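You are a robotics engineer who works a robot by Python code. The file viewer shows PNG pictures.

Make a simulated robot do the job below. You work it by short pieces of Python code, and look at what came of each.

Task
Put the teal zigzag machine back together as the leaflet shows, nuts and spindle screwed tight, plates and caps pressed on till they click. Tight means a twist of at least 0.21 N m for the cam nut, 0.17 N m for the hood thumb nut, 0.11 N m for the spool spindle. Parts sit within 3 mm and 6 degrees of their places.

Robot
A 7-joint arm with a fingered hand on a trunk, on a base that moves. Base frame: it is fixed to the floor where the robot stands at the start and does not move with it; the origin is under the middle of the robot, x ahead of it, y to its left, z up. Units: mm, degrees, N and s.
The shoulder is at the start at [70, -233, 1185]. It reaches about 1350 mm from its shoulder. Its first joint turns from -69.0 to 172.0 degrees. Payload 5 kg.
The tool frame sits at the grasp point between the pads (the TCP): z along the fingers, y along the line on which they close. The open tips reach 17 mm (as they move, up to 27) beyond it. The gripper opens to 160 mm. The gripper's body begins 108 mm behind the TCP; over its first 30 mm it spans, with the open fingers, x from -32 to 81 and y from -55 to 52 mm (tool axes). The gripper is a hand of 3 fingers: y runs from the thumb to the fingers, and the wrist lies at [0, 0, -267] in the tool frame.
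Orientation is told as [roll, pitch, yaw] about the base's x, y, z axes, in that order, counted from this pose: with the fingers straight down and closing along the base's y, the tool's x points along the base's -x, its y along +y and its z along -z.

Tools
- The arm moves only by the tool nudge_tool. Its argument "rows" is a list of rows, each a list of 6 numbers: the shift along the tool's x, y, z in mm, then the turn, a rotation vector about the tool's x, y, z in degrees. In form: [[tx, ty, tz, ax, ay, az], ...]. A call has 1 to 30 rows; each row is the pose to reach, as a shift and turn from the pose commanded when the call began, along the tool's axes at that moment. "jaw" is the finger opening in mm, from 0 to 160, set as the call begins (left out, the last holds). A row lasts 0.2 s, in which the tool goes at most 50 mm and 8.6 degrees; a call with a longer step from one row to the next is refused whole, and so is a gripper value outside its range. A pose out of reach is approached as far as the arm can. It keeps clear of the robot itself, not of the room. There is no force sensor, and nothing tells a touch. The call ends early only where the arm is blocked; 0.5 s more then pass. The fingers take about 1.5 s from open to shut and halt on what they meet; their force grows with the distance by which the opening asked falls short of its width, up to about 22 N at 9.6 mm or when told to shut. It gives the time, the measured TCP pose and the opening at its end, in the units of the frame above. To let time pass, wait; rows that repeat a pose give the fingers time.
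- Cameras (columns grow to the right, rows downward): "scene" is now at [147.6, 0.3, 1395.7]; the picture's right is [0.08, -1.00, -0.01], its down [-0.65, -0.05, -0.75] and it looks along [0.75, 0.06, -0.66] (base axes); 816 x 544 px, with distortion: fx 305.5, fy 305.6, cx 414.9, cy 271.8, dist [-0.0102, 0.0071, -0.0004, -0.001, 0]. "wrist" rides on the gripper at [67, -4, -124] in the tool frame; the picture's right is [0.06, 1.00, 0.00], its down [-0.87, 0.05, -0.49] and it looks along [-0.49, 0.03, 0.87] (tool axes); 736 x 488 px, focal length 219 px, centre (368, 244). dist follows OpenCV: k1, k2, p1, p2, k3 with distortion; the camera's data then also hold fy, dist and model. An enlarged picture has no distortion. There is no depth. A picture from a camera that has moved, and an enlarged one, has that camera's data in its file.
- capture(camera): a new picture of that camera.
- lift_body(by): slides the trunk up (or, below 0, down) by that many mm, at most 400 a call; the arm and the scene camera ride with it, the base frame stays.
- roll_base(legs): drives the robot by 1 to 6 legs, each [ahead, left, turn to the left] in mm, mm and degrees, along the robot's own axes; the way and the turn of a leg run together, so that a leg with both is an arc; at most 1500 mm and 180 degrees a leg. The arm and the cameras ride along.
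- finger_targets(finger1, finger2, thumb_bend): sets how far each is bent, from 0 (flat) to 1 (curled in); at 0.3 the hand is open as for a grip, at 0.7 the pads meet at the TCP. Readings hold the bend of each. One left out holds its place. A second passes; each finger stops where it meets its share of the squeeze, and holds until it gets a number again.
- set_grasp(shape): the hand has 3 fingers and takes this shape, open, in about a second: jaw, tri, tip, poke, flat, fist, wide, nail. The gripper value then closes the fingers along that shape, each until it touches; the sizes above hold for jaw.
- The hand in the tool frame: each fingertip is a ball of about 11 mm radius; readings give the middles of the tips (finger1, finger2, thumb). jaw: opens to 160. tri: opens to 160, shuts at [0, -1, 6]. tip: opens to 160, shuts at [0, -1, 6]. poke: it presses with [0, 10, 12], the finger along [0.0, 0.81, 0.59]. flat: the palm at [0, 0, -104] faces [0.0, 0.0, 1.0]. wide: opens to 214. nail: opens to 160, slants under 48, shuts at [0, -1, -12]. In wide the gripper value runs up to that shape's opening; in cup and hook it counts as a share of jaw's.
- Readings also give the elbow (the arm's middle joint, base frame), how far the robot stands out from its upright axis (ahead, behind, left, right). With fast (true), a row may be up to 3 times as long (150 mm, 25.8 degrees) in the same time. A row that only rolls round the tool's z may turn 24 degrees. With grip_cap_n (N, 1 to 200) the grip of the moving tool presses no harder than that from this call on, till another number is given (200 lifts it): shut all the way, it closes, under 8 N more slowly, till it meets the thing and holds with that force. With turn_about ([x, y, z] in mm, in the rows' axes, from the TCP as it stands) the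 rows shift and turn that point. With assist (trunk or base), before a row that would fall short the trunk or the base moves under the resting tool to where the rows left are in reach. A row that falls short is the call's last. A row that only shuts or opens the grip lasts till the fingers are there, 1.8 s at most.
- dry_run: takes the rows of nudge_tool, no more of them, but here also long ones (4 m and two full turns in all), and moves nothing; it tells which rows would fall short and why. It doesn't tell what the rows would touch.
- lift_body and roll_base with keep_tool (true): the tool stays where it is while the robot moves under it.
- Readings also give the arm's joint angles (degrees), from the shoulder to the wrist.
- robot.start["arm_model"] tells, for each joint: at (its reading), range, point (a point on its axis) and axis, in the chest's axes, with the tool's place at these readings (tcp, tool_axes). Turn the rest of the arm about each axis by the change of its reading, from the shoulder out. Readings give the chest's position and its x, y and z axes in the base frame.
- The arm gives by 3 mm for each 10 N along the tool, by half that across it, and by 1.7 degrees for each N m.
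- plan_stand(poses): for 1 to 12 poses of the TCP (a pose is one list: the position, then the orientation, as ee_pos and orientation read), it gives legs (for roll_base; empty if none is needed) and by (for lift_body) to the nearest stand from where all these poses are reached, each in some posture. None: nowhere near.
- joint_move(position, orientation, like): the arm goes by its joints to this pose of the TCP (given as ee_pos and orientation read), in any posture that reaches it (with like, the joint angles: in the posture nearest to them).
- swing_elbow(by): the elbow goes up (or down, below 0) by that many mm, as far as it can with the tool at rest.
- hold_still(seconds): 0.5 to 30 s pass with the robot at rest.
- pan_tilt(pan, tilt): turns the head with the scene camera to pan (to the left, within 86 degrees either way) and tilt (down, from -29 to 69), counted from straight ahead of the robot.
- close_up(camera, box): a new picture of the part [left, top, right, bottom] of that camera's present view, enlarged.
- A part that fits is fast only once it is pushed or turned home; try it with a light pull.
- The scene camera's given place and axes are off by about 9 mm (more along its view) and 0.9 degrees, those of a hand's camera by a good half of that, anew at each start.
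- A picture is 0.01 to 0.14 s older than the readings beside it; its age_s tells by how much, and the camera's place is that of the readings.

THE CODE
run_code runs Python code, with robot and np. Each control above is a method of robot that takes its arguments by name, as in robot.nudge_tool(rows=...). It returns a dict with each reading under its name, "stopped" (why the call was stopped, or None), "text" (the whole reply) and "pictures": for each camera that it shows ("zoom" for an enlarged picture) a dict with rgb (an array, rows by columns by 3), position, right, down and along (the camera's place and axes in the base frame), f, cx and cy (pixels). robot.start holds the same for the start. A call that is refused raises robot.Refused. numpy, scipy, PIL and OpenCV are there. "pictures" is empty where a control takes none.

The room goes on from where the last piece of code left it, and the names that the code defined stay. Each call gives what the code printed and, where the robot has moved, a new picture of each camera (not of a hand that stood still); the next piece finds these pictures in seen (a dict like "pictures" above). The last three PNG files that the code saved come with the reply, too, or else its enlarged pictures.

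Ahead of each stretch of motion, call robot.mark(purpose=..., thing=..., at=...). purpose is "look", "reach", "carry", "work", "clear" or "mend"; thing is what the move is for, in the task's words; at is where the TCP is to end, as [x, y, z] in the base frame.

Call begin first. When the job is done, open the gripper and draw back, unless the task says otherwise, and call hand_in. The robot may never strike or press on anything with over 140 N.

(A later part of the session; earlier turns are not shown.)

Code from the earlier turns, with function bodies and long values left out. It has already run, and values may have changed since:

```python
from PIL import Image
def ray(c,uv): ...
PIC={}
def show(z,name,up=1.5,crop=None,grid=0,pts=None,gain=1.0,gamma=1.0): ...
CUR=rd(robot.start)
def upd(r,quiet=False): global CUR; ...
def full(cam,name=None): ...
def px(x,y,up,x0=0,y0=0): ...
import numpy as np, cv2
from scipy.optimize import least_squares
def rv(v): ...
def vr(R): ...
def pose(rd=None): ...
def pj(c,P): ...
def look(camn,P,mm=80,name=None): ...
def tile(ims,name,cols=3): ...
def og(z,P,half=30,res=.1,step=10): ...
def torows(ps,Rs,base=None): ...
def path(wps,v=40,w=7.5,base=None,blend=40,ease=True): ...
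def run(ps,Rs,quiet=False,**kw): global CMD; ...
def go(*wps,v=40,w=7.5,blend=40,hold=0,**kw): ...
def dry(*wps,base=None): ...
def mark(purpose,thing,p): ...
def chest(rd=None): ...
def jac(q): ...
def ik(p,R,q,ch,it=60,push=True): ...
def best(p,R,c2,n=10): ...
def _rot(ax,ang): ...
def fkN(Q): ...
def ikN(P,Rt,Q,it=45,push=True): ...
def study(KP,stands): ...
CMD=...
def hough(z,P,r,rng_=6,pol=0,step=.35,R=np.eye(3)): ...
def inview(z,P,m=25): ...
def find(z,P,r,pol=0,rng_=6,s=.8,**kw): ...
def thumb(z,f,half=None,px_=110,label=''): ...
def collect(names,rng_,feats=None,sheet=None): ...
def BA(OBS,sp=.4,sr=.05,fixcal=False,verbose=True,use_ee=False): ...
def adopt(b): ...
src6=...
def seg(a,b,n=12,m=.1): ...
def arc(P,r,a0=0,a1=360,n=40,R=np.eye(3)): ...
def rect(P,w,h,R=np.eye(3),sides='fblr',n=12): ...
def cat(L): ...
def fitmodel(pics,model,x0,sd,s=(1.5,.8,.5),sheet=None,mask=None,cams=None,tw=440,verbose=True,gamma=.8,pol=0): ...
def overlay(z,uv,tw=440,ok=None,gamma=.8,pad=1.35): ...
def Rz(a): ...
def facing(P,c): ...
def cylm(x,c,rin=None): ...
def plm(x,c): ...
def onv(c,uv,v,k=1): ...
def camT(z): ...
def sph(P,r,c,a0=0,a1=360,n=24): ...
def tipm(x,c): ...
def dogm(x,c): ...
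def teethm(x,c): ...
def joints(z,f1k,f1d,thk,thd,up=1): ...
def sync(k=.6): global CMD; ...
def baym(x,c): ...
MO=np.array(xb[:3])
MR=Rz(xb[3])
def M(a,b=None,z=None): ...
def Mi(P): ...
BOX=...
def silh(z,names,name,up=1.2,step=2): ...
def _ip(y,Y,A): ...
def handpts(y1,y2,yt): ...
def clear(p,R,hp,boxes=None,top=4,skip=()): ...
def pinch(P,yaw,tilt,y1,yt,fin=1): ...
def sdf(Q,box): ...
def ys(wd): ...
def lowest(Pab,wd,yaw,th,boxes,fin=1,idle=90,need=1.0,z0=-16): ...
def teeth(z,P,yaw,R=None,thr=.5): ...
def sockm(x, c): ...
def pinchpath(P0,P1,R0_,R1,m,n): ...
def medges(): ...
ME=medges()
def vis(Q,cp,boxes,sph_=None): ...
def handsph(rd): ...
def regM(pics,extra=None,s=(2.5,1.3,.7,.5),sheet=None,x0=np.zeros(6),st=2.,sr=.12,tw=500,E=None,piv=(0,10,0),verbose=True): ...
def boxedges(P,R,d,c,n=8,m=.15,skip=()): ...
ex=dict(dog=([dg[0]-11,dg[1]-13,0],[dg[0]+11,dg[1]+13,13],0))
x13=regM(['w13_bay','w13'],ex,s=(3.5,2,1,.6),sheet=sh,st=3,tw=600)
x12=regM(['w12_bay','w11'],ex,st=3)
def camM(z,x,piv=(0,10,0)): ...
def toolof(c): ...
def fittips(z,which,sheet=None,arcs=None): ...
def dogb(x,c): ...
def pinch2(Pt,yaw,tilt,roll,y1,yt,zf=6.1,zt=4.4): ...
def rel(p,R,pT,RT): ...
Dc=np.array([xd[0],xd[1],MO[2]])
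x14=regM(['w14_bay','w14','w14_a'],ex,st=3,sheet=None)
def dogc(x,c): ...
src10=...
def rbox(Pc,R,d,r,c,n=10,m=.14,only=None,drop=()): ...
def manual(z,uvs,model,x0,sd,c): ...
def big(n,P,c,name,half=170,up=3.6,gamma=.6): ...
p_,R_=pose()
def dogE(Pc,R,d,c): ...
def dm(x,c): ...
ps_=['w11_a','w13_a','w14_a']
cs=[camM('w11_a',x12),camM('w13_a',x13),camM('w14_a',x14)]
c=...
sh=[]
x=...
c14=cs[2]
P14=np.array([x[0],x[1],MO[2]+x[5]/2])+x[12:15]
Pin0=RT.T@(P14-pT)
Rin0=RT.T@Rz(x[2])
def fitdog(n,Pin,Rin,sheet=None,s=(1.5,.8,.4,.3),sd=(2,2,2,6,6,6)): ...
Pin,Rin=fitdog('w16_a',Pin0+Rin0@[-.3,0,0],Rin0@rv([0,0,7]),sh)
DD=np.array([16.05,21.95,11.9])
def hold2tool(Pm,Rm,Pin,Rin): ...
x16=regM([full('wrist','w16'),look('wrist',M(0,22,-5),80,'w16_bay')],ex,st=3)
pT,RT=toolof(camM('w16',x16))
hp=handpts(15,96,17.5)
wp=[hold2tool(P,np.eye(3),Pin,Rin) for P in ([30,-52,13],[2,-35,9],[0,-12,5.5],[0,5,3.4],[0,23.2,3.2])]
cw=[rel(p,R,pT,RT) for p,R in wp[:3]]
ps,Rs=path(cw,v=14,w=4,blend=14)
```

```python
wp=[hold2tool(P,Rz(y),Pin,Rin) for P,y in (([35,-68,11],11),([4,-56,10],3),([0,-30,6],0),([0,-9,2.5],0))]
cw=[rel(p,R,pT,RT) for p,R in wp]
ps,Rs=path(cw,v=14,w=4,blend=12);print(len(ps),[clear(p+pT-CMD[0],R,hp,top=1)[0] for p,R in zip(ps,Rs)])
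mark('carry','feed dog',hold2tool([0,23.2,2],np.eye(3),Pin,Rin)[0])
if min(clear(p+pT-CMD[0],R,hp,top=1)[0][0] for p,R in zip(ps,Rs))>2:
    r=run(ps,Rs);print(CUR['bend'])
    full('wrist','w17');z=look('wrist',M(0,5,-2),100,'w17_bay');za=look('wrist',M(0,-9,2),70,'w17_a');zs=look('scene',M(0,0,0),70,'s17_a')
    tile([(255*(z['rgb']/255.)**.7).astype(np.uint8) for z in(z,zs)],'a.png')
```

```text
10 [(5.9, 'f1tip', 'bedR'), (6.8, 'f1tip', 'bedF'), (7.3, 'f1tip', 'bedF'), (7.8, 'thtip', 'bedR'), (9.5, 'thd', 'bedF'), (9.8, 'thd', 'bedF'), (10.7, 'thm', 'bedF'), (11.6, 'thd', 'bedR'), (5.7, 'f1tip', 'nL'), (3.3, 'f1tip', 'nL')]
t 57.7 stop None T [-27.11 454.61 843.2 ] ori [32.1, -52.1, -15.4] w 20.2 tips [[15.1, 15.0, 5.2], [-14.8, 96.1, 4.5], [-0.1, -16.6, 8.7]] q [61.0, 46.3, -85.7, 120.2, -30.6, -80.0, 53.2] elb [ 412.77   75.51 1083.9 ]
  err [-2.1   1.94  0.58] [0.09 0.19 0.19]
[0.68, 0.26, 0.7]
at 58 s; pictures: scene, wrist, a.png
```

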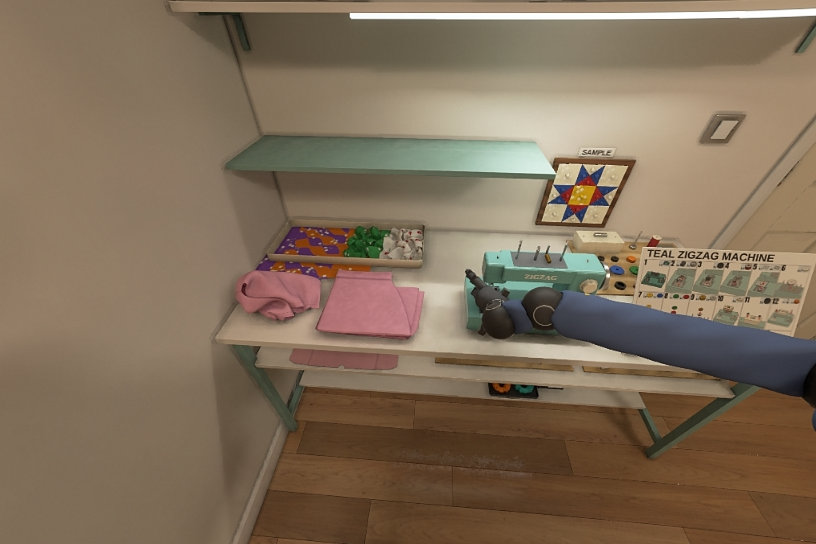

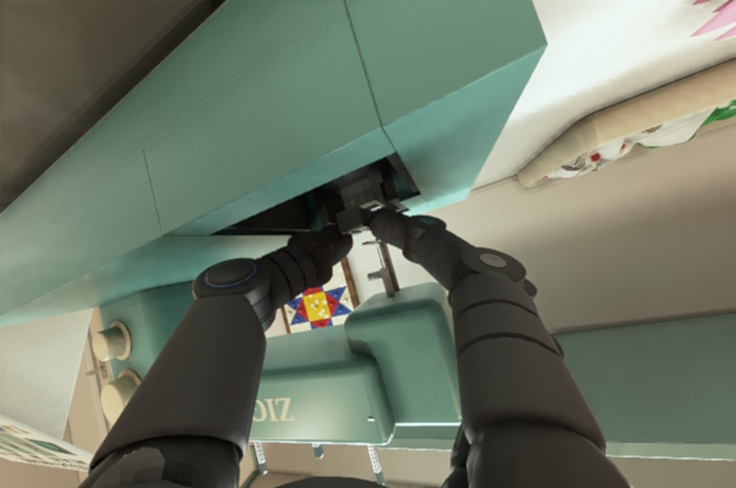

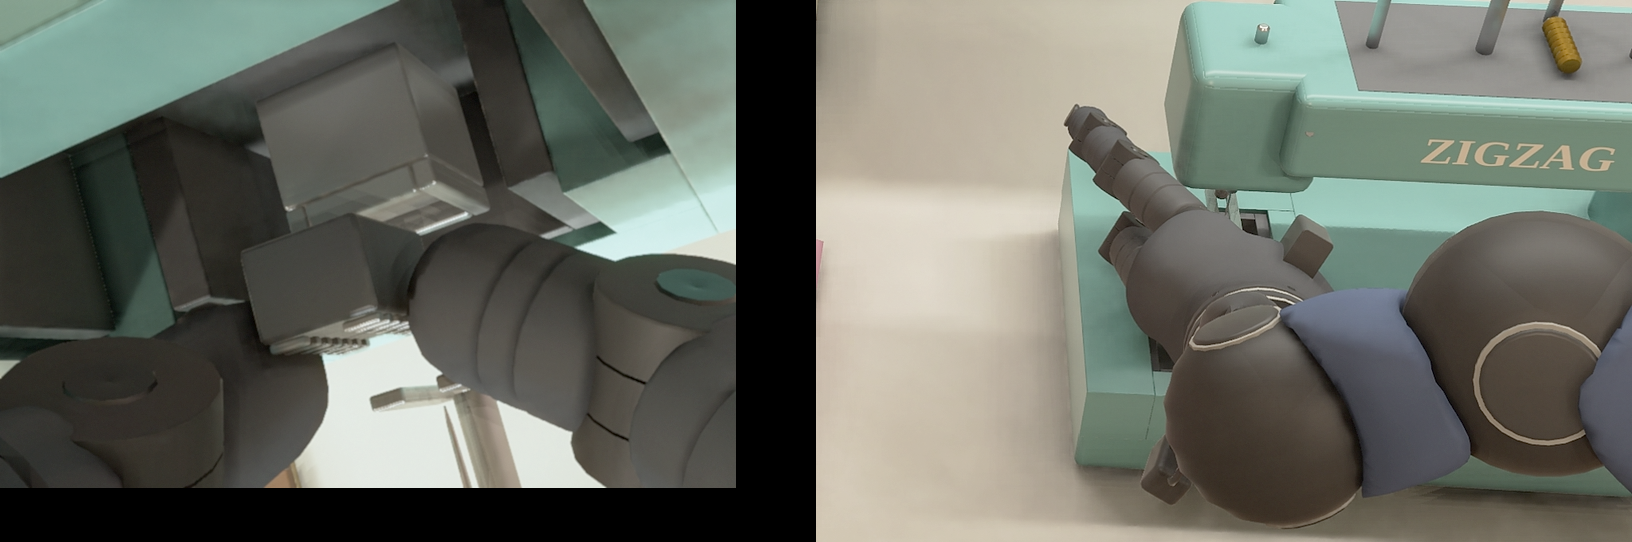

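```python
def regset(tag,pts,mm=100):
    out=[full('wrist',tag)]
    for i,P in enumerate(pts): out.append(look('wrist',M(P),mm,f'{tag}_r{i}'))
    return out
sh=[]
Pin2,Rin2=fitdog('w17_a',Pin,Rin,sh);print(Rin.T@(Pin2-Pin),vr(Rin.T@Rin2))
zs=[PIC['w17'],PIC['w17_bay'],PIC['w17_a']]+[look('wrist',M(P),90,f'w17_r{i}') for i,P in enumerate([(-42,-80,-5),(42,-80,-5),(-35,0,-3),(35,0,-3)])]
exd=dict(dog=([-12,-22,-5],[10,6,11],0))
s2=[];x17=regM(zs,exd,st=3,sheet=s2,tw=420,s=(3,1.5,.8,.5,.4))
c=camM('w17_a',x17);pT,RT=toolof(c);print('dog',Mi(pT+RT@Pin2),vr(MR.T@RT@Rin2),'tool-cmd',pT-CMD[0],vr(RT@CMD[1].T))
tile(sh+s2,'a.png',cols=4)
```

```text
fit [-0.43  0.19 -0.36  0.34  1.47 -0.13] inl ['43/48']
[-0.43  0.19 -0.36] [ 0.34  1.47 -0.13]
fit [ 0.91  0.4   1.28  0.12 -0.23 -0.14] inl ['173/229', '101/129', '56/90', '163/193', '49/56', '103/126', '41/50']
dog [ 0.27 -6.17  3.08] [0.73 1.77 0.37] tool-cmd [ 0.52  1.31 -0.74] [0.07 0.39 0.26]
at 58 s; pictures: a.png
```

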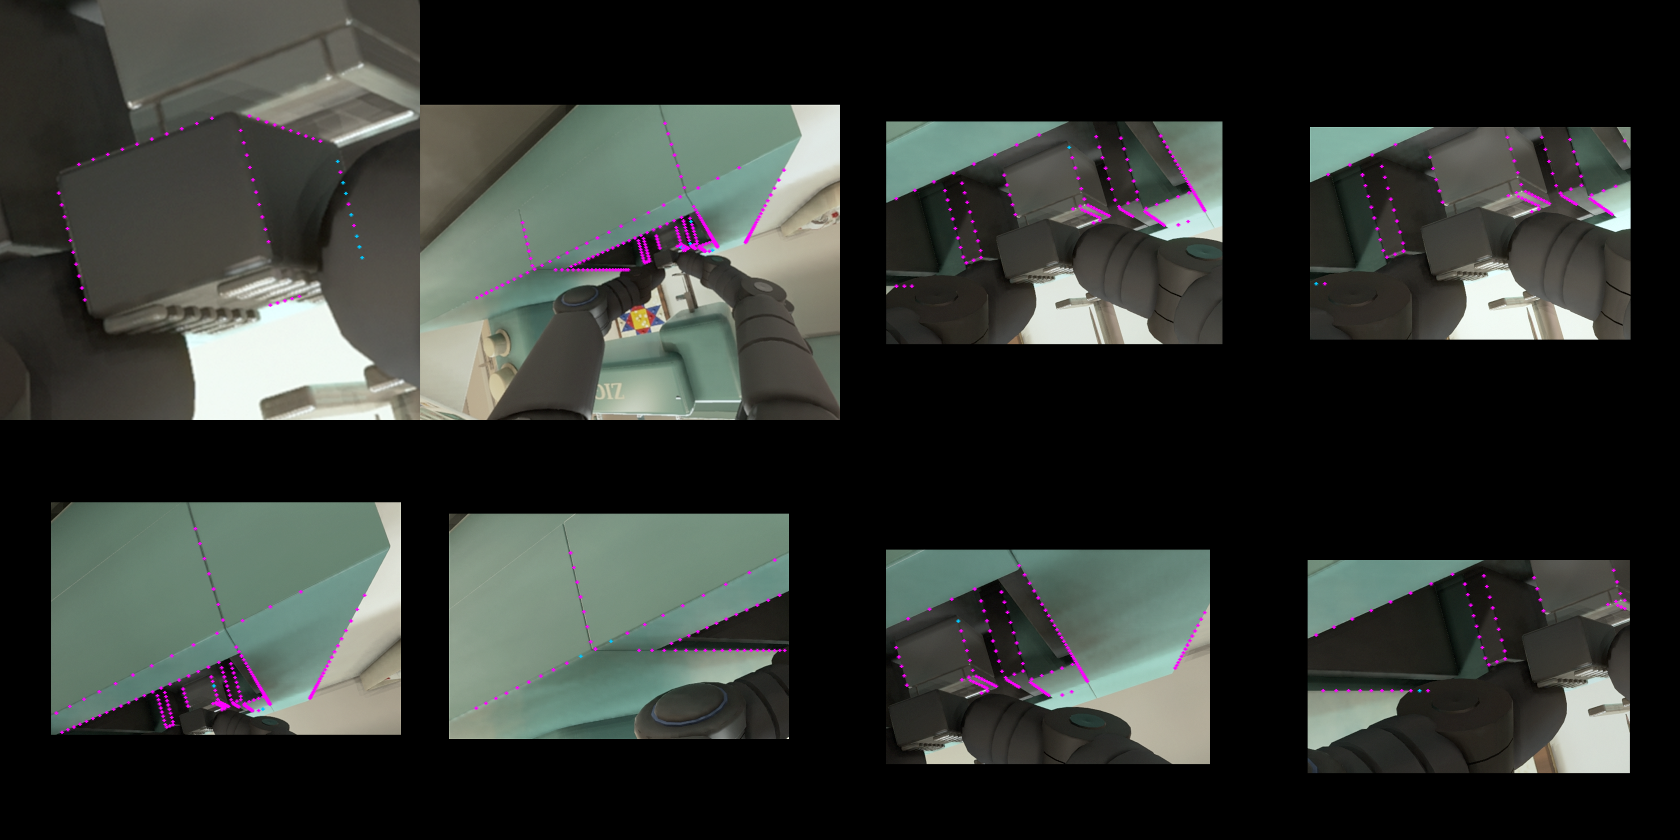

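```python
c=camM('w17_bay',x17)
def onb(c,uv,val,k=1):
    o,d=ray(c,uv);o=Mi(o);d=d@MR;return o+d*(val-o[k])/d[k]
for uv in ((372,402),(397,392),(375,412),(440,380)): print(onb(c,uv,11.3))
Pin,Rin=Pin2,Rin2
tpf=fittips('w17_a',(0,2),None,{0:(130,270),2:(-15,45)});print(tpf)
wp=[hold2tool(P,np.eye(3),Pin,Rin) for P in ([0,3,2.3],[0,22.6,2.0])]
for p,R in wp: print(Mi(p+R@tpf[2]).round(1),Mi(p+R@tpf[0]).round(1),clear(p,R,handpts(15,96,17),top=6))
```

```text
[ 7.45 11.3  17.04]
[ 3.36 11.3  16.74]
[ 7.43 11.3  18.54]
[-3.29 11.3  16.94]
{0: array([15.  , 15.04,  5.34]), 2: array([ -0.01, -16.63,   6.96])}
[17.6  2.4 11.2] [-17.3   6.1   9.5] [(2.1, 'f1tip', 'nL'), (3.1, 'f1d', 'stL'), (3.7, 'thtip', 'foot'), (4.9, 'thd', 'stR'), (10.8, 'thm', 'bedR'), (11.5, 'f1m', 'stL')]
[17.6 22.  10.9] [-17.3  25.7   9.2] [(-1.3, 'thtip', 'foot'), (-0.2, 'thd', 'foot'), (1.4, 'f1tip', 'foot'), (2.9, 'f1d', 'stL'), (5.0, 'thm', 'stR'), (7.0, 'f2p', 'head')]
at 58 s; pictures: none, as the robot has not moved
```

```python
wp=[hold2tool(P,np.eye(3),Pin,Rin) for P in ([0,3,1.4],[0,22.4,1.0])]
cw=[rel(p,R,pT,RT) for p,R in wp]
r=go(*cw,v=8,w=2,blend=3);print(CUR['bend'])
def measdog(tag):
    global Pin,Rin,pT,RT
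    zs=[full('wrist',tag)]+[look('wrist',M(P),80,f'{tag}_r{i}') for i,P in enumerate([(0,20,-3),(-42,-50,-5),(42,-50,-5),(-35,0,-3),(35,0,-3)])]
    sh=[];Pin,Rin=fitdog(tag+'_r0',Pin,Rin,sh)
    exd=dict(dog=([-10,10,-7],[10,36,9],0));s2=[];x=regM(zs,exd,st=3,sheet=s2,tw=420,s=(3,1.5,.8,.5,.4))
    c=camM(tag+'_r0',x);pT,RT=toolof(c);print('dog',Mi(pT+RT@Pin),vr(MR.T@RT@Rin),'tool-cmd',pT-CMD[0],vr(RT@CMD[1].T))
    z=PIC[tag+'_r0'];Pd=pT+RT@Pin;Rd=RT@Rin
    foot=cat(rect(M(Mi(Pd)[0],Mi(Pd)[1],-9.3),16,22,MR@Rz(vr(MR.T@Rd)[2]),n=14))[0];inner=cat(rect(M(0,23.4,-9.3),17.1,23.1,MR,n=14))[0]
    show(z,'a.png',up=1.9,gamma=.6,pts=[pj(c,inner),pj(c,foot)]);tile(sh+s2[1:2]+s2[4:],'b.png',cols=4);return x
x18=measdog('w18')
```

```text
t 59.2 stop None T [-26.61 481.19 839.4 ] ori [29.1, -53.1, -13.9] w 19.9 tips [[15.1, 15.0, 5.2], [-14.8, 96.1, 4.5], [-0.2, -15.8, 6.9]] q [58.3, 44.0, -80.5, 116.4, -33.9, -79.9, 50.9] elb [ 398.68   78.19 1059.8 ]
  err [-0.43 -0.24 -1.16] [ 0.17 -0.01 -0.31]
[0.68, 0.26, 0.7]
fit [-0.99 -1.35  0.37 -0.61 -0.5   0.65] inl ['42/48']
fit [-0.7   0.83  0.58  0.1  -0.14 -0.25] inl ['146/224', '54/105', '142/176', '26/41', '74/122', '37/60']
dog [-1.71 19.94  0.41] [-0.66 -0.63  0.47] tool-cmd [-0.37  0.19 -1.65] [0.02 0.26 0.08]
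at 59 s; pictures: scene, wrist, a.png, b.png
```

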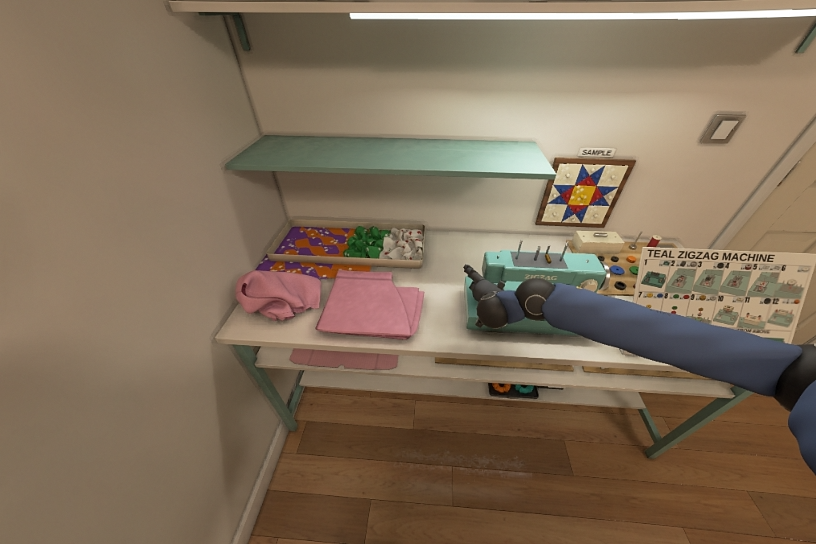

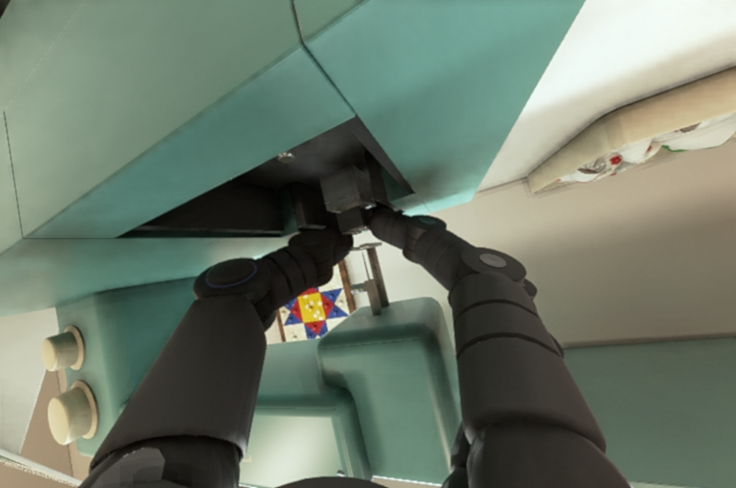

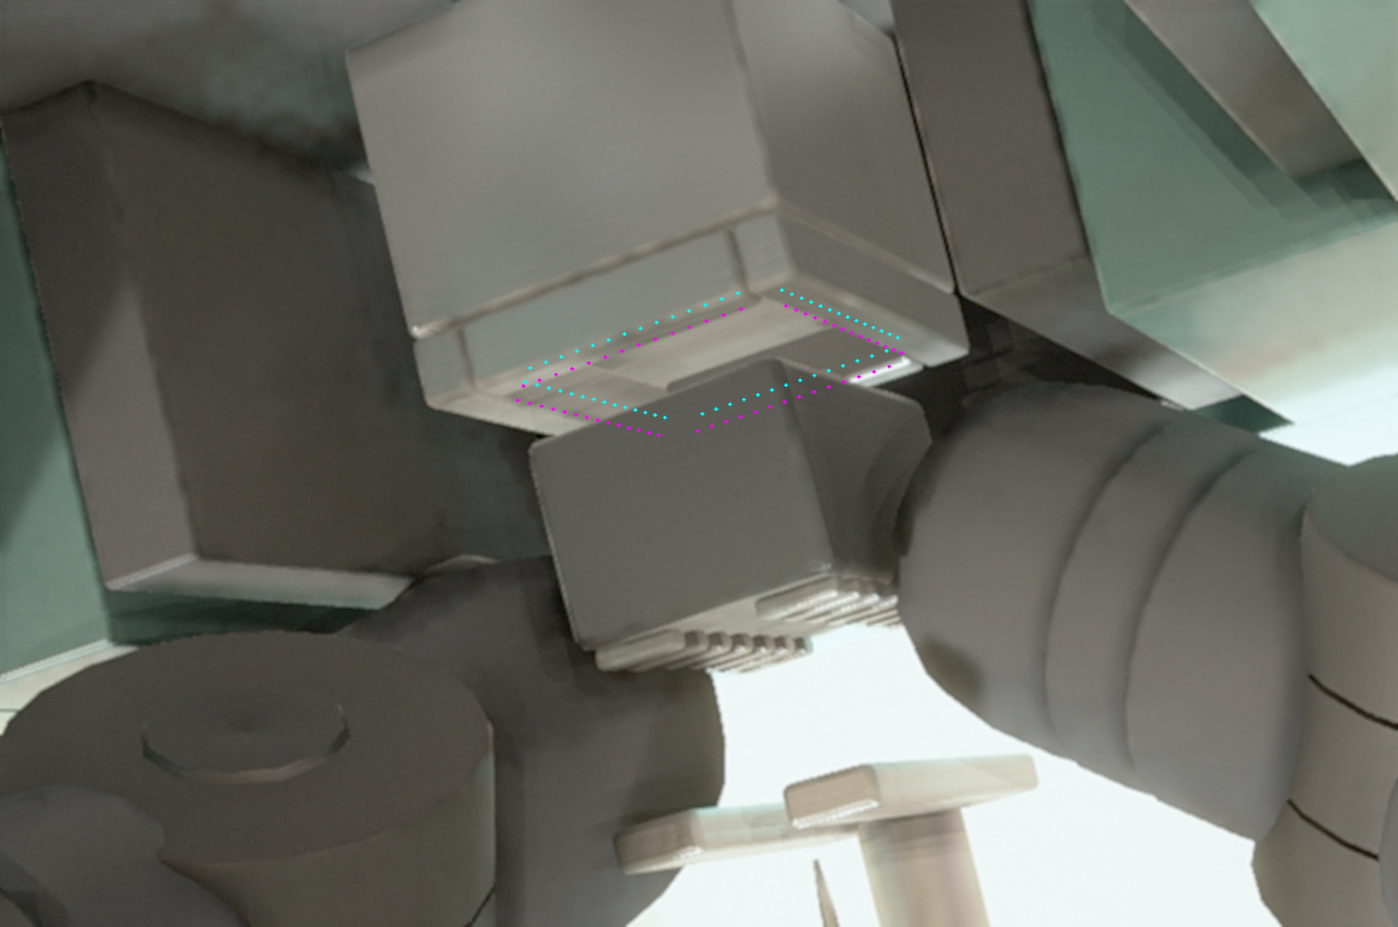

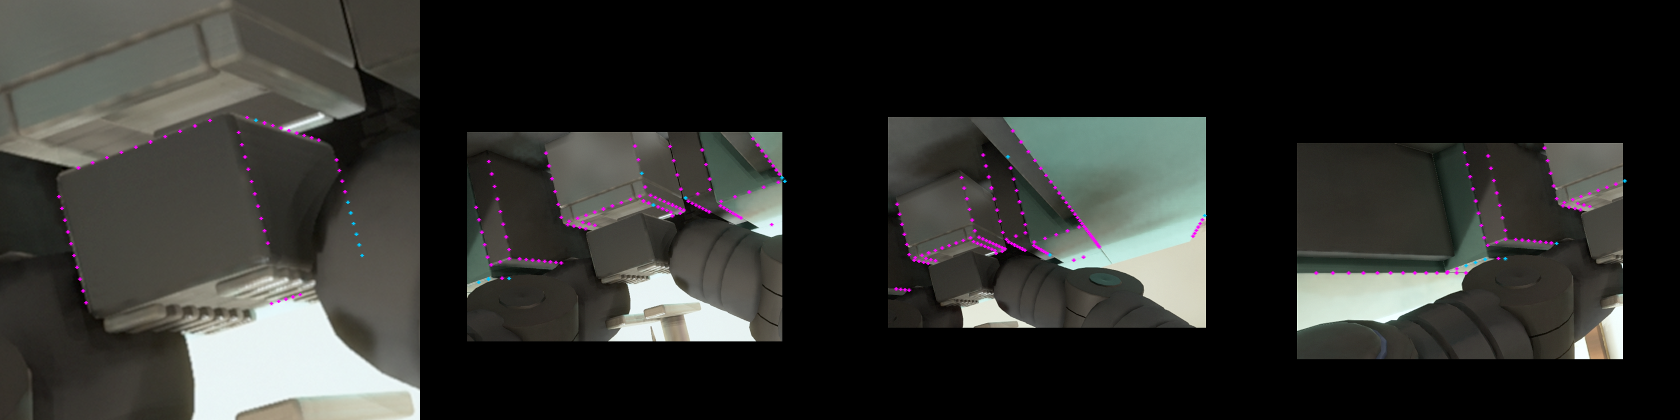

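```python
src6=src6.replace("g=np.gradient(np.sqrt(v+4),axis=1);m=np.linalg.norm(g,axis=2)","g=np.gradient(v,axis=1)/(2*np.sqrt(np.nanmean(v,axis=(1,2),keepdims=True)+4));m=np.linalg.norm(g,axis=2)")
open('lib6.py','w').write(src6); exec(src6)
def dogE(Pc,R,d,c):
    L=rbox(Pc,R,d,.6,c,only=c['only'],n=14,m=.1)
    if c.get('lbpart'):
        for i,e in enumerate(c['rb']):
            if e[:5]==(2,0,-1,1,1): a_,b_=L[i][0][0],L[i][0][-1];L[i]=seg(a_-(b_-a_)*.04,a_+(b_-a_)*c['lbpart'],8,0)
    if c.get('bu'): L.append(seg(Pc+R@[-1.5,d[1]/2-.55,d[2]/2-.01],Pc+R@[1.5,d[1]/2-.55,d[2]/2-.01],6))
    return L
def fitdog(n,Pin,Rin,sheet=None,s=(.8,.4,.3),sd=(2,2,2,3,3,3),lb=.17,edges=('fd','ld','rf','lb','lf'),verbose=False):
    c=camT(PIC[n]);c['only']=list(edges);c['bu']=1;c['lbpart']=lb
    y=fitmodel([n],lambda y,c:dogE(Pin+Rin@y[:3],Rin@rv(y[3:]),DD,c),np.zeros(6),sd,s=s,cams=[c],sheet=sheet,tw=460,verbose=verbose)
    return Pin+Rin@y[:3],Rin@rv(y[3:])
sh=[]
for n,P_,R_,lb in (('w14_a',Pin0,Rin0,.9),('w16_a',Pin2,Rin2,.17),('w17_a',Pin2,Rin2,.17),('w18_r0',Pin2,Rin2,.12)):
    tp_=fittips(n,(0,2),None,{0:(130,270),2:(-15,30)})
    for ed in (('fd','ld','rf','lb','lf'),('fd','ld','rf','lb')):
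        P1,R1=fitdog(n,P_,R_,sh if len(ed)==5 else None,lb=lb,edges=ed,verbose=False)
        print(n,Rin2.T@(P1-Pin2),vr(Rin2.T@R1),'finger',R1.T@(tp_[0]-P1),'thumb',R1.T@(tp_[2]-P1))
    print('   tips',tp_)
tile(sh,'a.png',cols=4)
z=PIC['w18_r0'];show(z,'b.png',up=4.5,crop=[260,160,530,380],gamma=.55)
```

```text
w14_a [ 1.55 -0.88  0.83] [-0.23 -2.28 -5.81] finger [-27.8    4.94  10.33] thumb [19.31 -1.93  8.  ]
w14_a [2.11 0.43 0.56] [ 0.24 -2.02 -4.81] finger [-28.2    4.16  10.45] thumb [18.79 -3.54  8.41]
   tips {0: array([14.98, 24.97,  5.67]), 2: array([ -0.01, -20.23,   3.59])}
w16_a [ 0.15 -0.58  0.47] [-0.44 -1.23  0.41] finger [-17.12   3.48   7.24] thumb [17.95 -1.34  8.44]
w16_a [ 0.36 -0.09  0.36] [-0.3  -1.3   0.91] finger [-17.29   3.17   7.36] thumb [17.74 -1.95  8.53]
   tips {0: array([14.99, 14.87,  5.12]), 2: array([ -0.01, -17.21,   5.87])}
w17_a [-0.24 -0.25  0.07] [0.06 0.15 0.73] finger [-16.98   3.54   7.1 ] thumb [17.65 -0.9   9.13]
w17_a [-0.07  0.44 -0.08] [0.41 0.61 2.23] finger [-17.14   3.36   7.1 ] thumb [17.35 -1.98  9.43]
   tips {0: array([15.  , 15.02,  5.34]), 2: array([ -0.01, -16.55,   6.52])}
w18_r0 [-0.88 -1.07  0.31] [-0.48 -0.48  0.63] finger [-16.36   4.13   7.23] thumb [18.   -0.13  8.9 ]
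w18_r0 [ 0.11  1.34 -0.18] [ 0.36 -0.55  2.5 ] finger [-17.29   2.41   7.7 ] thumb [16.92 -2.95  9.39]
   tips {0: array([14.98, 15.1 ,  5.13]), 2: array([ -0.  , -16.14,   6.35])}
at 59 s; pictures: a.png, b.png
```

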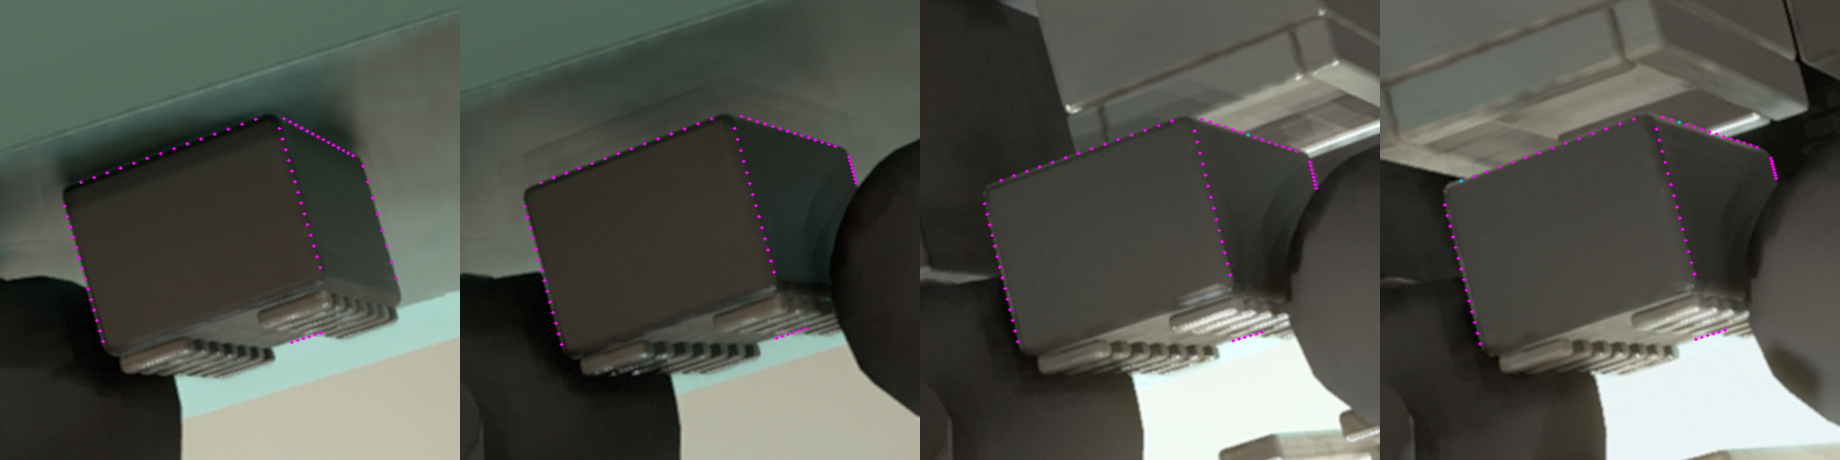

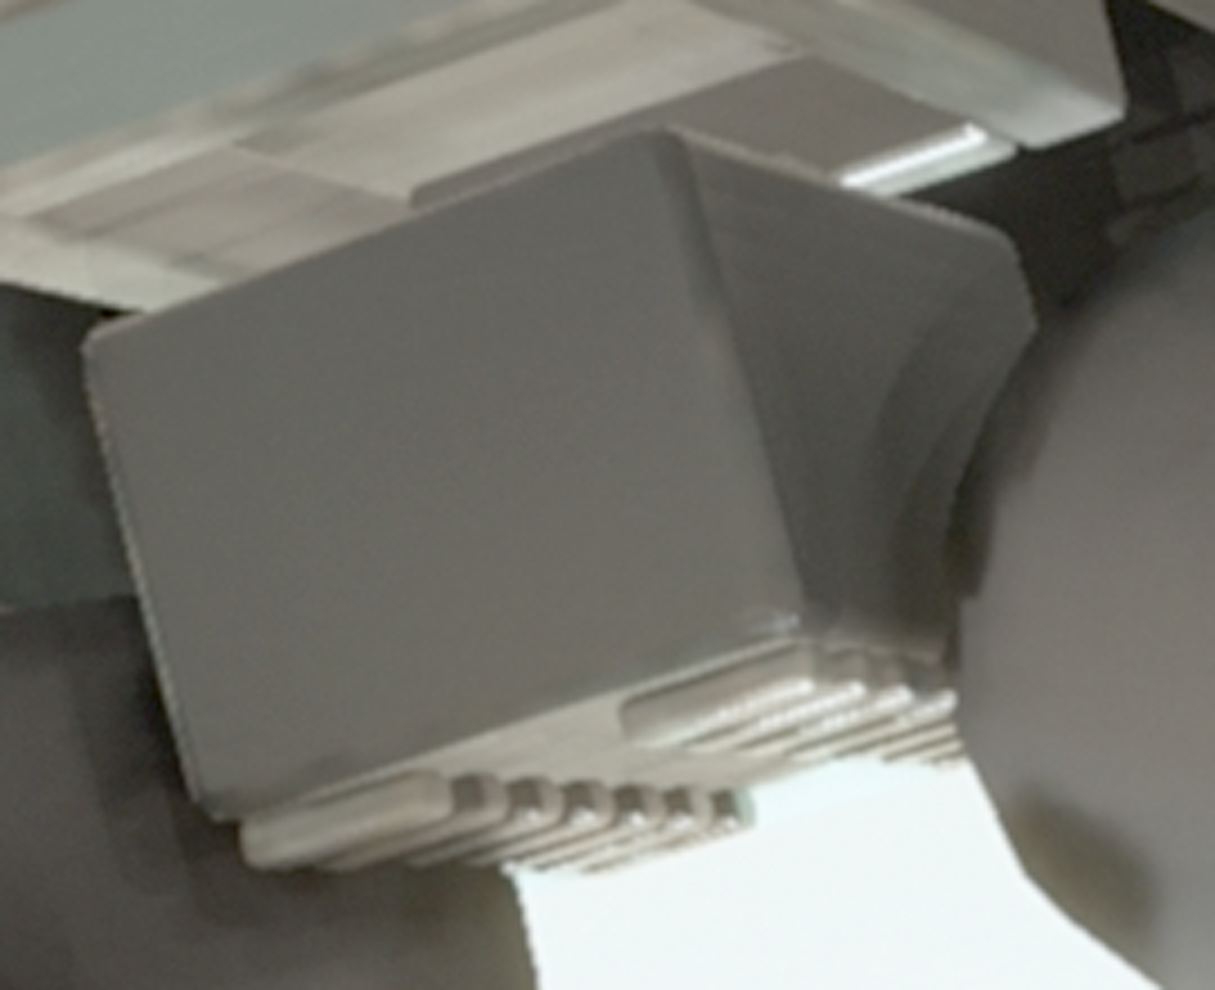

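```python
Pin=Pin2+Rin2@[-.36,.2,.05];Rin=Rin2@rv([0,-.5,1.6])
# straight-line measurements of the socket's seams in this view
tag='w18';zs=[PIC[tag]]+[PIC[f'{tag}_r{i}'] for i in range(5)]
exd=dict(dog=([-10,10,-7],[10,36,9],0))
x=regM(zs,exd,st=3,s=(1.5,.8,.5,.4),x0=x18*0+x18,sr=.15)
c=camM('w18_r0',x);z=PIC['w18_r0']
for nm,uv in dict(seamLtop=(746,283),seamLbot=(729,232),seamRtop=(472,380),seamRbot=(458,329),outRtop=(428,403),outRmid=(414,336)).items(): print(nm,onb(c,px(*uv,1.9),8.9))
for nm,uv in dict(ledgeRfront=(195,557),ledgeRout=(110,588),ledgeLfront=(962,293),ledgeLout=(1087,253),stepL=(1110,312)).items(): print(nm,onb(c,px(*uv,1.9),0))
print('back left top',onb(c,px(968,354,1.9),37.9))
pT,RT=toolof(c);print('dog',Mi(pT+RT@Pin),vr(MR.T@RT@Rin))
im=cv2.resize((255*(z['rgb']/255.)**.6).astype(np.uint8),None,fx=2,fy=2,interpolation=cv2.INTER_CUBIC)
ok=vis(ME[0],Mi(c['position']),{**BOX,**exd},handsph(z['rd']))
for p,t in zip(ME[0][ok],ME[1][ok]):
    a_,b_=(pj(c,M(np.array([p-t*.6,p+t*.6])))+.5)*2-.5;cv2.line(im,tuple((a_*16).astype(int)),tuple((b_*16).astype(int)),(255,0,255),1,cv2.LINE_AA,4)
Image.fromarray(im).save('a.png')
```

```text
<string>:18: RuntimeWarning: Mean of empty slice
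fit [-0.73  0.77  0.62  0.12 -0.15 -0.25] inl ['177/227', '55/105', '143/179', '27/41', '81/121', '42/60']
seamLtop [-8.59  8.9  -9.65]
seamLbot [ -8.35   8.9  -12.53]
seamRtop [ 8.31  8.9  -9.71]
seamRbot [  8.42   8.9  -12.67]
outRtop [11.28  8.9  -9.33]
outRmid [ 11.16   8.9  -13.16]
ledgeRfront [22.13  0.   -3.09]
ledgeRout [27.82  0.   -3.01]
ledgeLfront [-22.24   0.    -3.07]
ledgeLout [-28.46   0.    -2.94]
stepL [-28.81   0.     0.01]
back left top [-11.18  37.9   -9.14]
dog [-1.05 21.56  0.05] [-0.07 -0.62  1.41]
at 59 s; pictures: a.png
```

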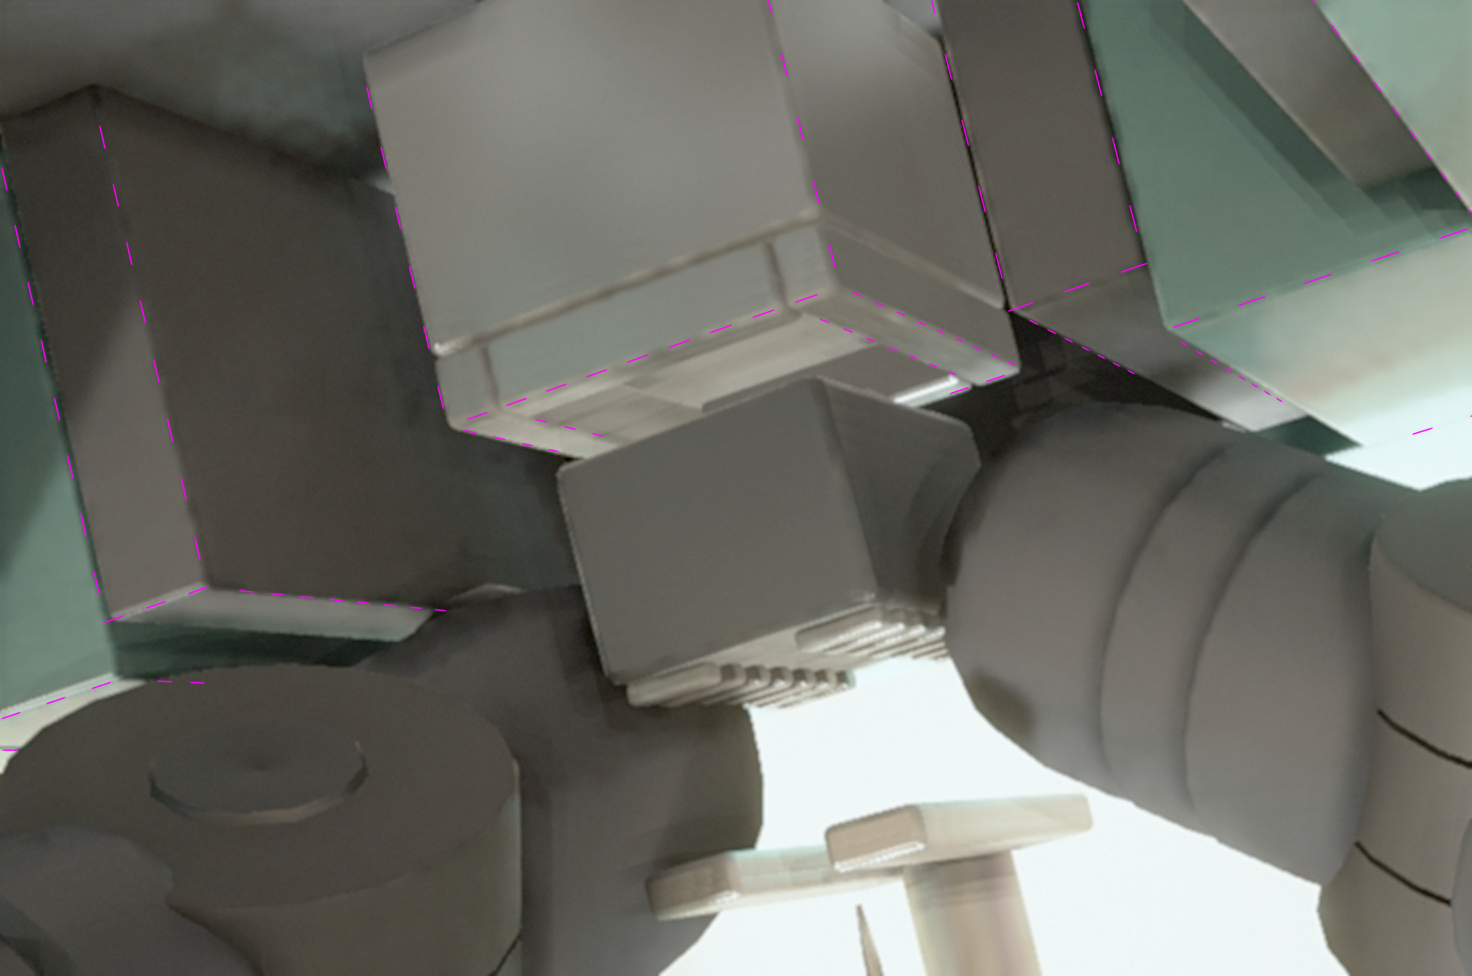

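```python
import warnings; warnings.filterwarnings('ignore')
p,R=hold2tool([-.1,23.2,.3],Rz(.2),Pin,Rin)
r=go(rel(p,R,pT,RT),v=8,w=3,hold=1)
def measdog2(tag,x0):
    global pT,RT
    zs=[full('wrist',tag)]+[look('wrist',M(P),80,f'{tag}_r{i}') for i,P in enumerate([(0,20,-3),(-42,-50,-5),(42,-50,-5),(-35,0,-3),(35,0,-3)])]
    x=regM(zs,exd,st=3,s=(3,1.5,.8,.5,.4),sr=.15)
    c=camM(tag+'_r0',x);pT,RT=toolof(c);print('dog(prior)',Mi(pT+RT@Pin),vr(MR.T@RT@Rin),'tool-cmd',pT-CMD[0])
    for ed in (('fd','ld','rf','lb','lf'),('fd','ld','rf','lb')):
        P1,R1=fitdog(tag+'_r0',Pin,Rin,lb=.12,edges=ed);print('dog(fit)',Mi(pT+RT@P1),vr(MR.T@RT@R1))
    print(fittips(tag+'_r0',(0,2),None,{0:(130,270),2:(-15,30)}));return x
x19=measdog2('w19',x)
```

```text
t 60.5 stop None T [-25.45 483.65 840.7 ] ori [29.7, -52.5, -15.1] w 19.9 tips [[15.1, 15.0, 5.2], [-14.8, 96.1, 4.5], [-0.2, -15.8, 6.9]] q [56.3, 43.6, -77.5, 116.2, -35.2, -80.6, 51.0] elb [ 394.19   73.56 1048.  ]
  err [-0.36  0.62 -0.09] [-0.04  0.05  0.17]
fit [-1.23  0.16  2.79  0.15 -0.23 -0.09] inl ['191/243', '70/122', '159/181', '36/39', '84/134', '48/65']
dog(prior) [ 0.28 22.81  0.98] [-0.15 -0.06  0.37] tool-cmd [ 0.04 -0.06 -1.02]
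dog(fit) [-0.32 21.69  1.18] [-0.52  0.11 -0.86]
dog(fit) [-0.26 21.83  1.14] [-0.46  0.14 -0.75]
{0: array([14.98, 15.22,  5.17]), 2: array([ -0.01, -15.98,   5.69])}
at 61 s; pictures: scene, wrist, 253_zoom.png, 255_zoom.png, 257_zoom.png
```

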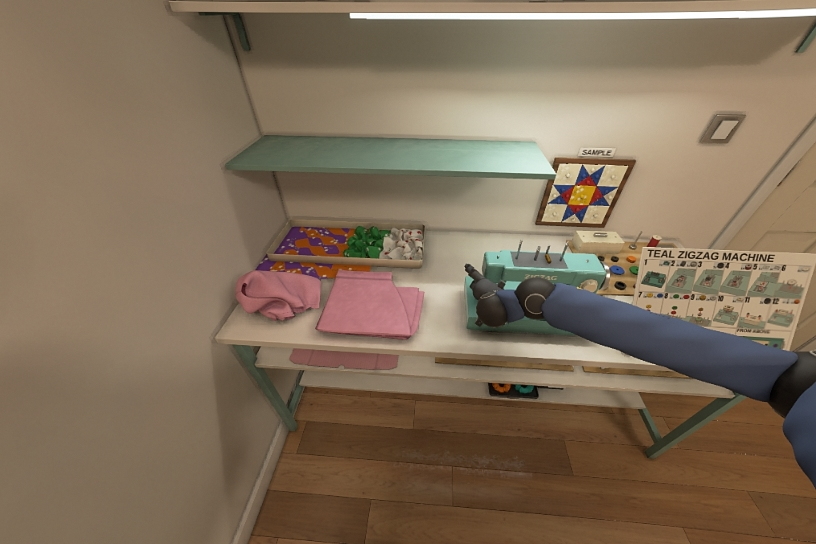

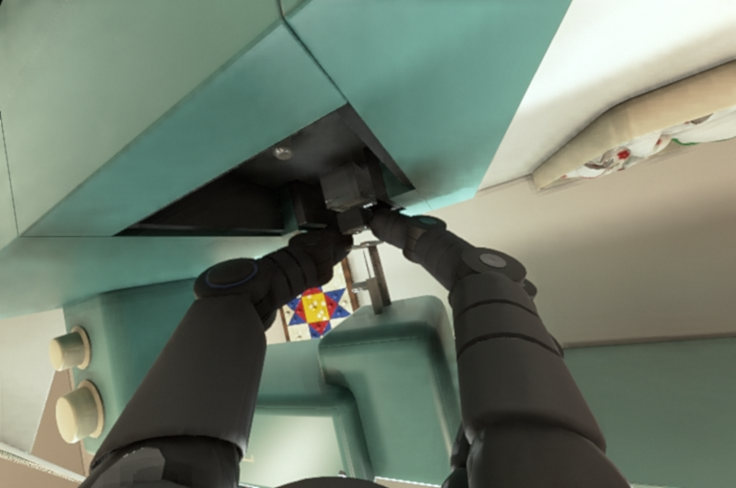

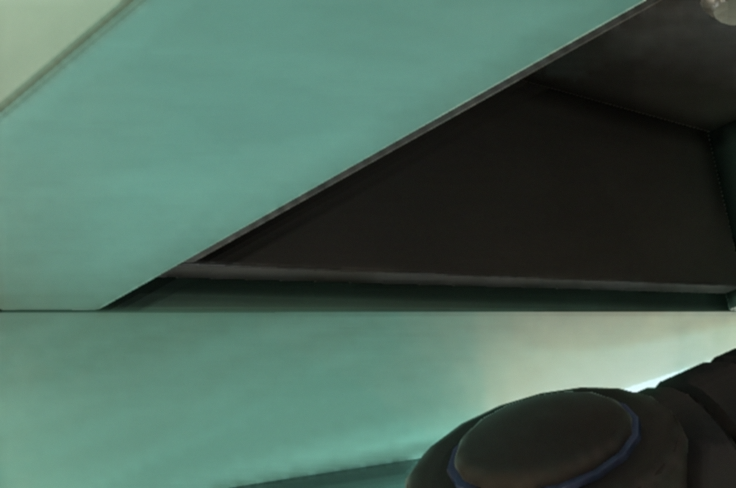

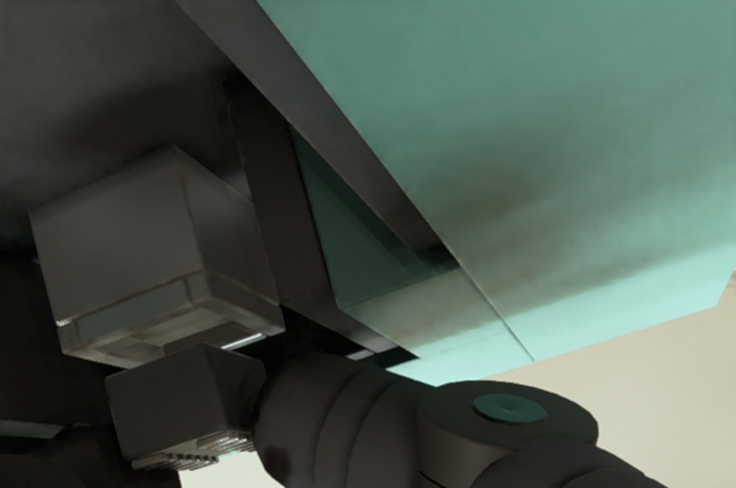

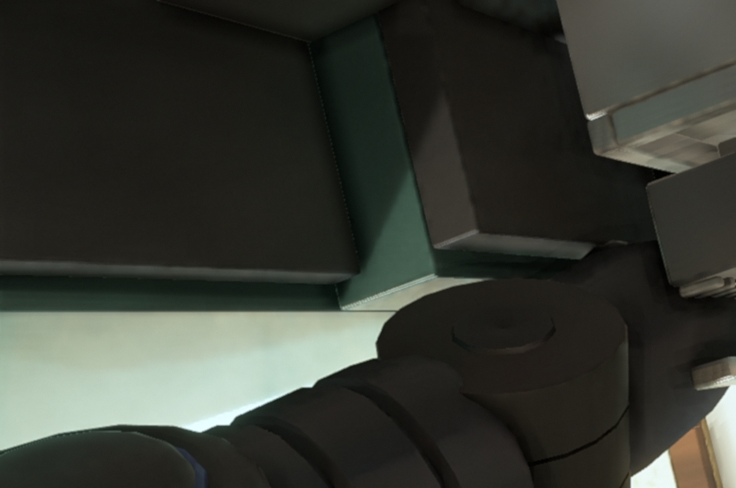

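```python
r=run([CMD[0]+MR@[-.05,.9,-.4]]*4,[CMD[1]]*4,grip_cap_n=2.5);print(CUR['bend'])
x20=measdog2('w20',x19)
tile([(255*(PIC[n]['rgb']/255.)**.6).astype(np.uint8) for n in('w19_r0','w20_r0')],'a.png')
```

```text
t 61.4 stop None T [-24.89 484.36 841.2 ] ori [29.7, -52.5, -15.1] w 19.9 tips [[15.1, 15.0, 5.2], [-14.8, 96.1, 4.5], [-0.2, -15.8, 6.9]] q [56.3, 43.5, -77.4, 116.1, -35.2, -80.5, 51.0] elb [ 394.19   73.56 1048.  ]
  err [0.26 0.43 0.81] [-0.04  0.05  0.17]
[0.68, 0.26, 0.7]
fit [-0.31 -0.5   1.25  0.12 -0.23 -0.15] inl ['200/241', '65/129', '162/187', '37/39', '93/138', '49/70']
dog(prior) [ 0.28 24.19  1.17] [-0.14 -0.06  0.39] tool-cmd [ 0.07  0.41 -0.42]
dog(fit) [-0.34 22.98  1.36] [-0.55  0.22 -0.88]
dog(fit) [-0.4  22.83  1.4 ] [-0.59  0.18 -0.99]
{0: array([14.99, 15.19,  5.28]), 2: array([ -0.  , -16.07,   5.99])}
at 61 s; pictures: scene, wrist, a.png
```

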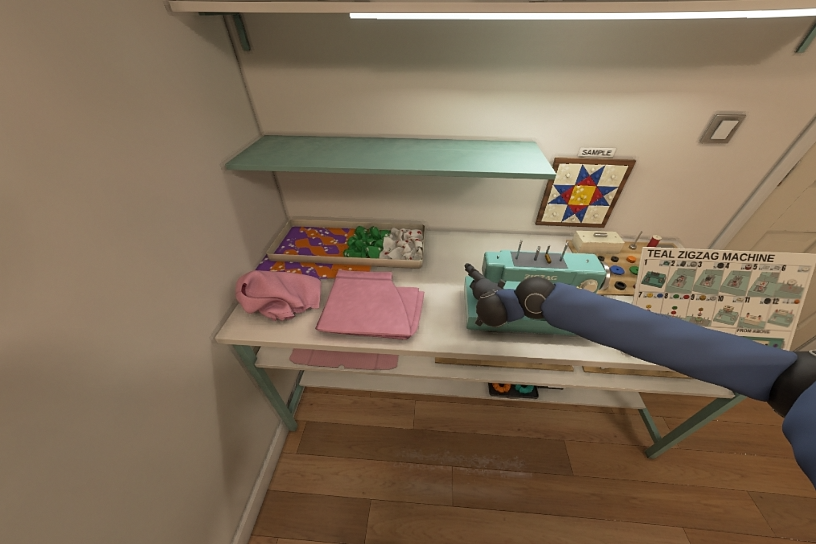

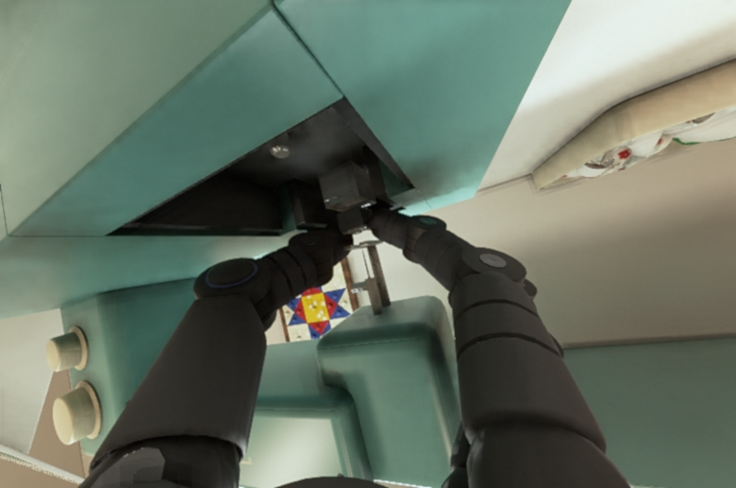

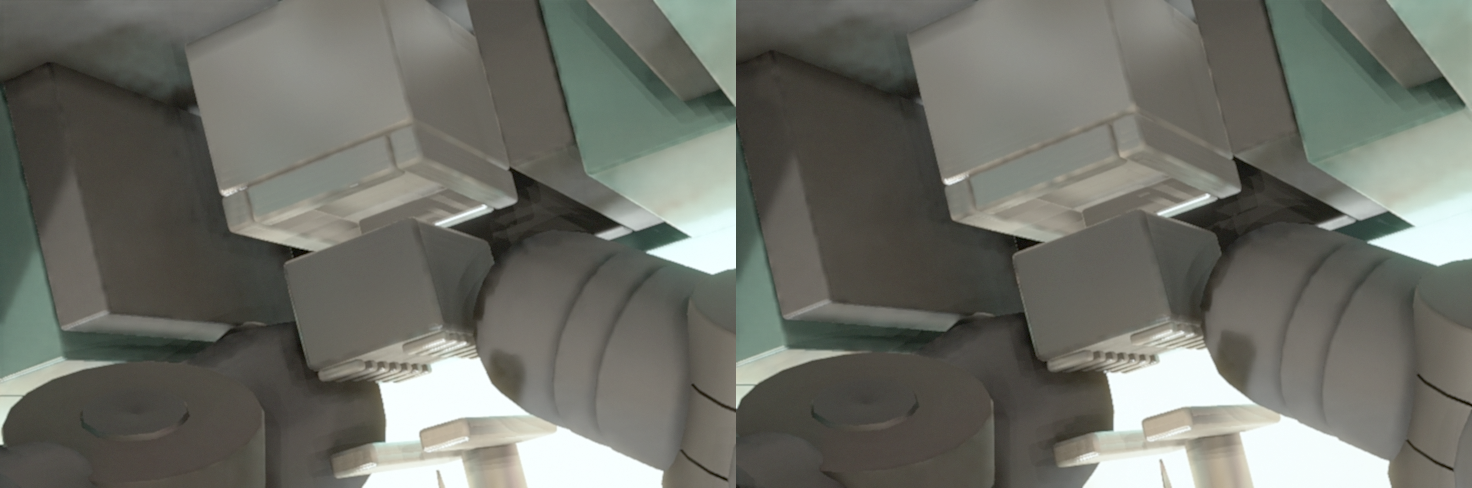

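```python
mark('carry','feed dog',pose()[0])
r=upd(robot.finger_targets(thumb_bend=.674));print(CUR['bend'])
x21=measdog2('w21',x20)
sh=[];fitdog('w21_r0',Pin,Rin,sh,lb=.12,s=(1.5,.8,.4,.3))
tile([(255*(PIC[n]['rgb']/255.)**.6).astype(np.uint8) for n in('w21_r0',)]+sh,'a.png')
```

```text
t 62.3 stop None T [-24.98 484.41 841.4 ] ori [29.7, -52.5, -15.1] w 20.6 tips [[15.1, 14.7, 6.4], [-14.8, 96.1, 4.5], [0.1, -17.0, 6.5]] q [56.3, 43.5, -77.5, 116.1, -35.2, -80.5, 51.0] elb [ 394.18   72.39 1047.9 ]
[0.68, 0.26, 0.7]
fit [-0.26 -0.5   1.29  0.16 -0.22 -0.13] inl ['194/246', '75/127', '156/189', '34/39', '83/136', '47/68']
dog(prior) [ 0.21 24.21  1.37] [-0.16 -0.07  0.38] tool-cmd [ 0.01  0.44 -0.23]
dog(fit) [-0.77 22.67  1.92] [-1.78 -3.8   3.35]
dog(fit) [-2.1  19.31  2.64] [-2.85 -1.94  0.6 ]
{0: array([14.98, 15.43,  5.5 ]), 2: array([ -0.  , -16.86,   6.18])}
at 62 s; pictures: scene, wrist, a.png
```

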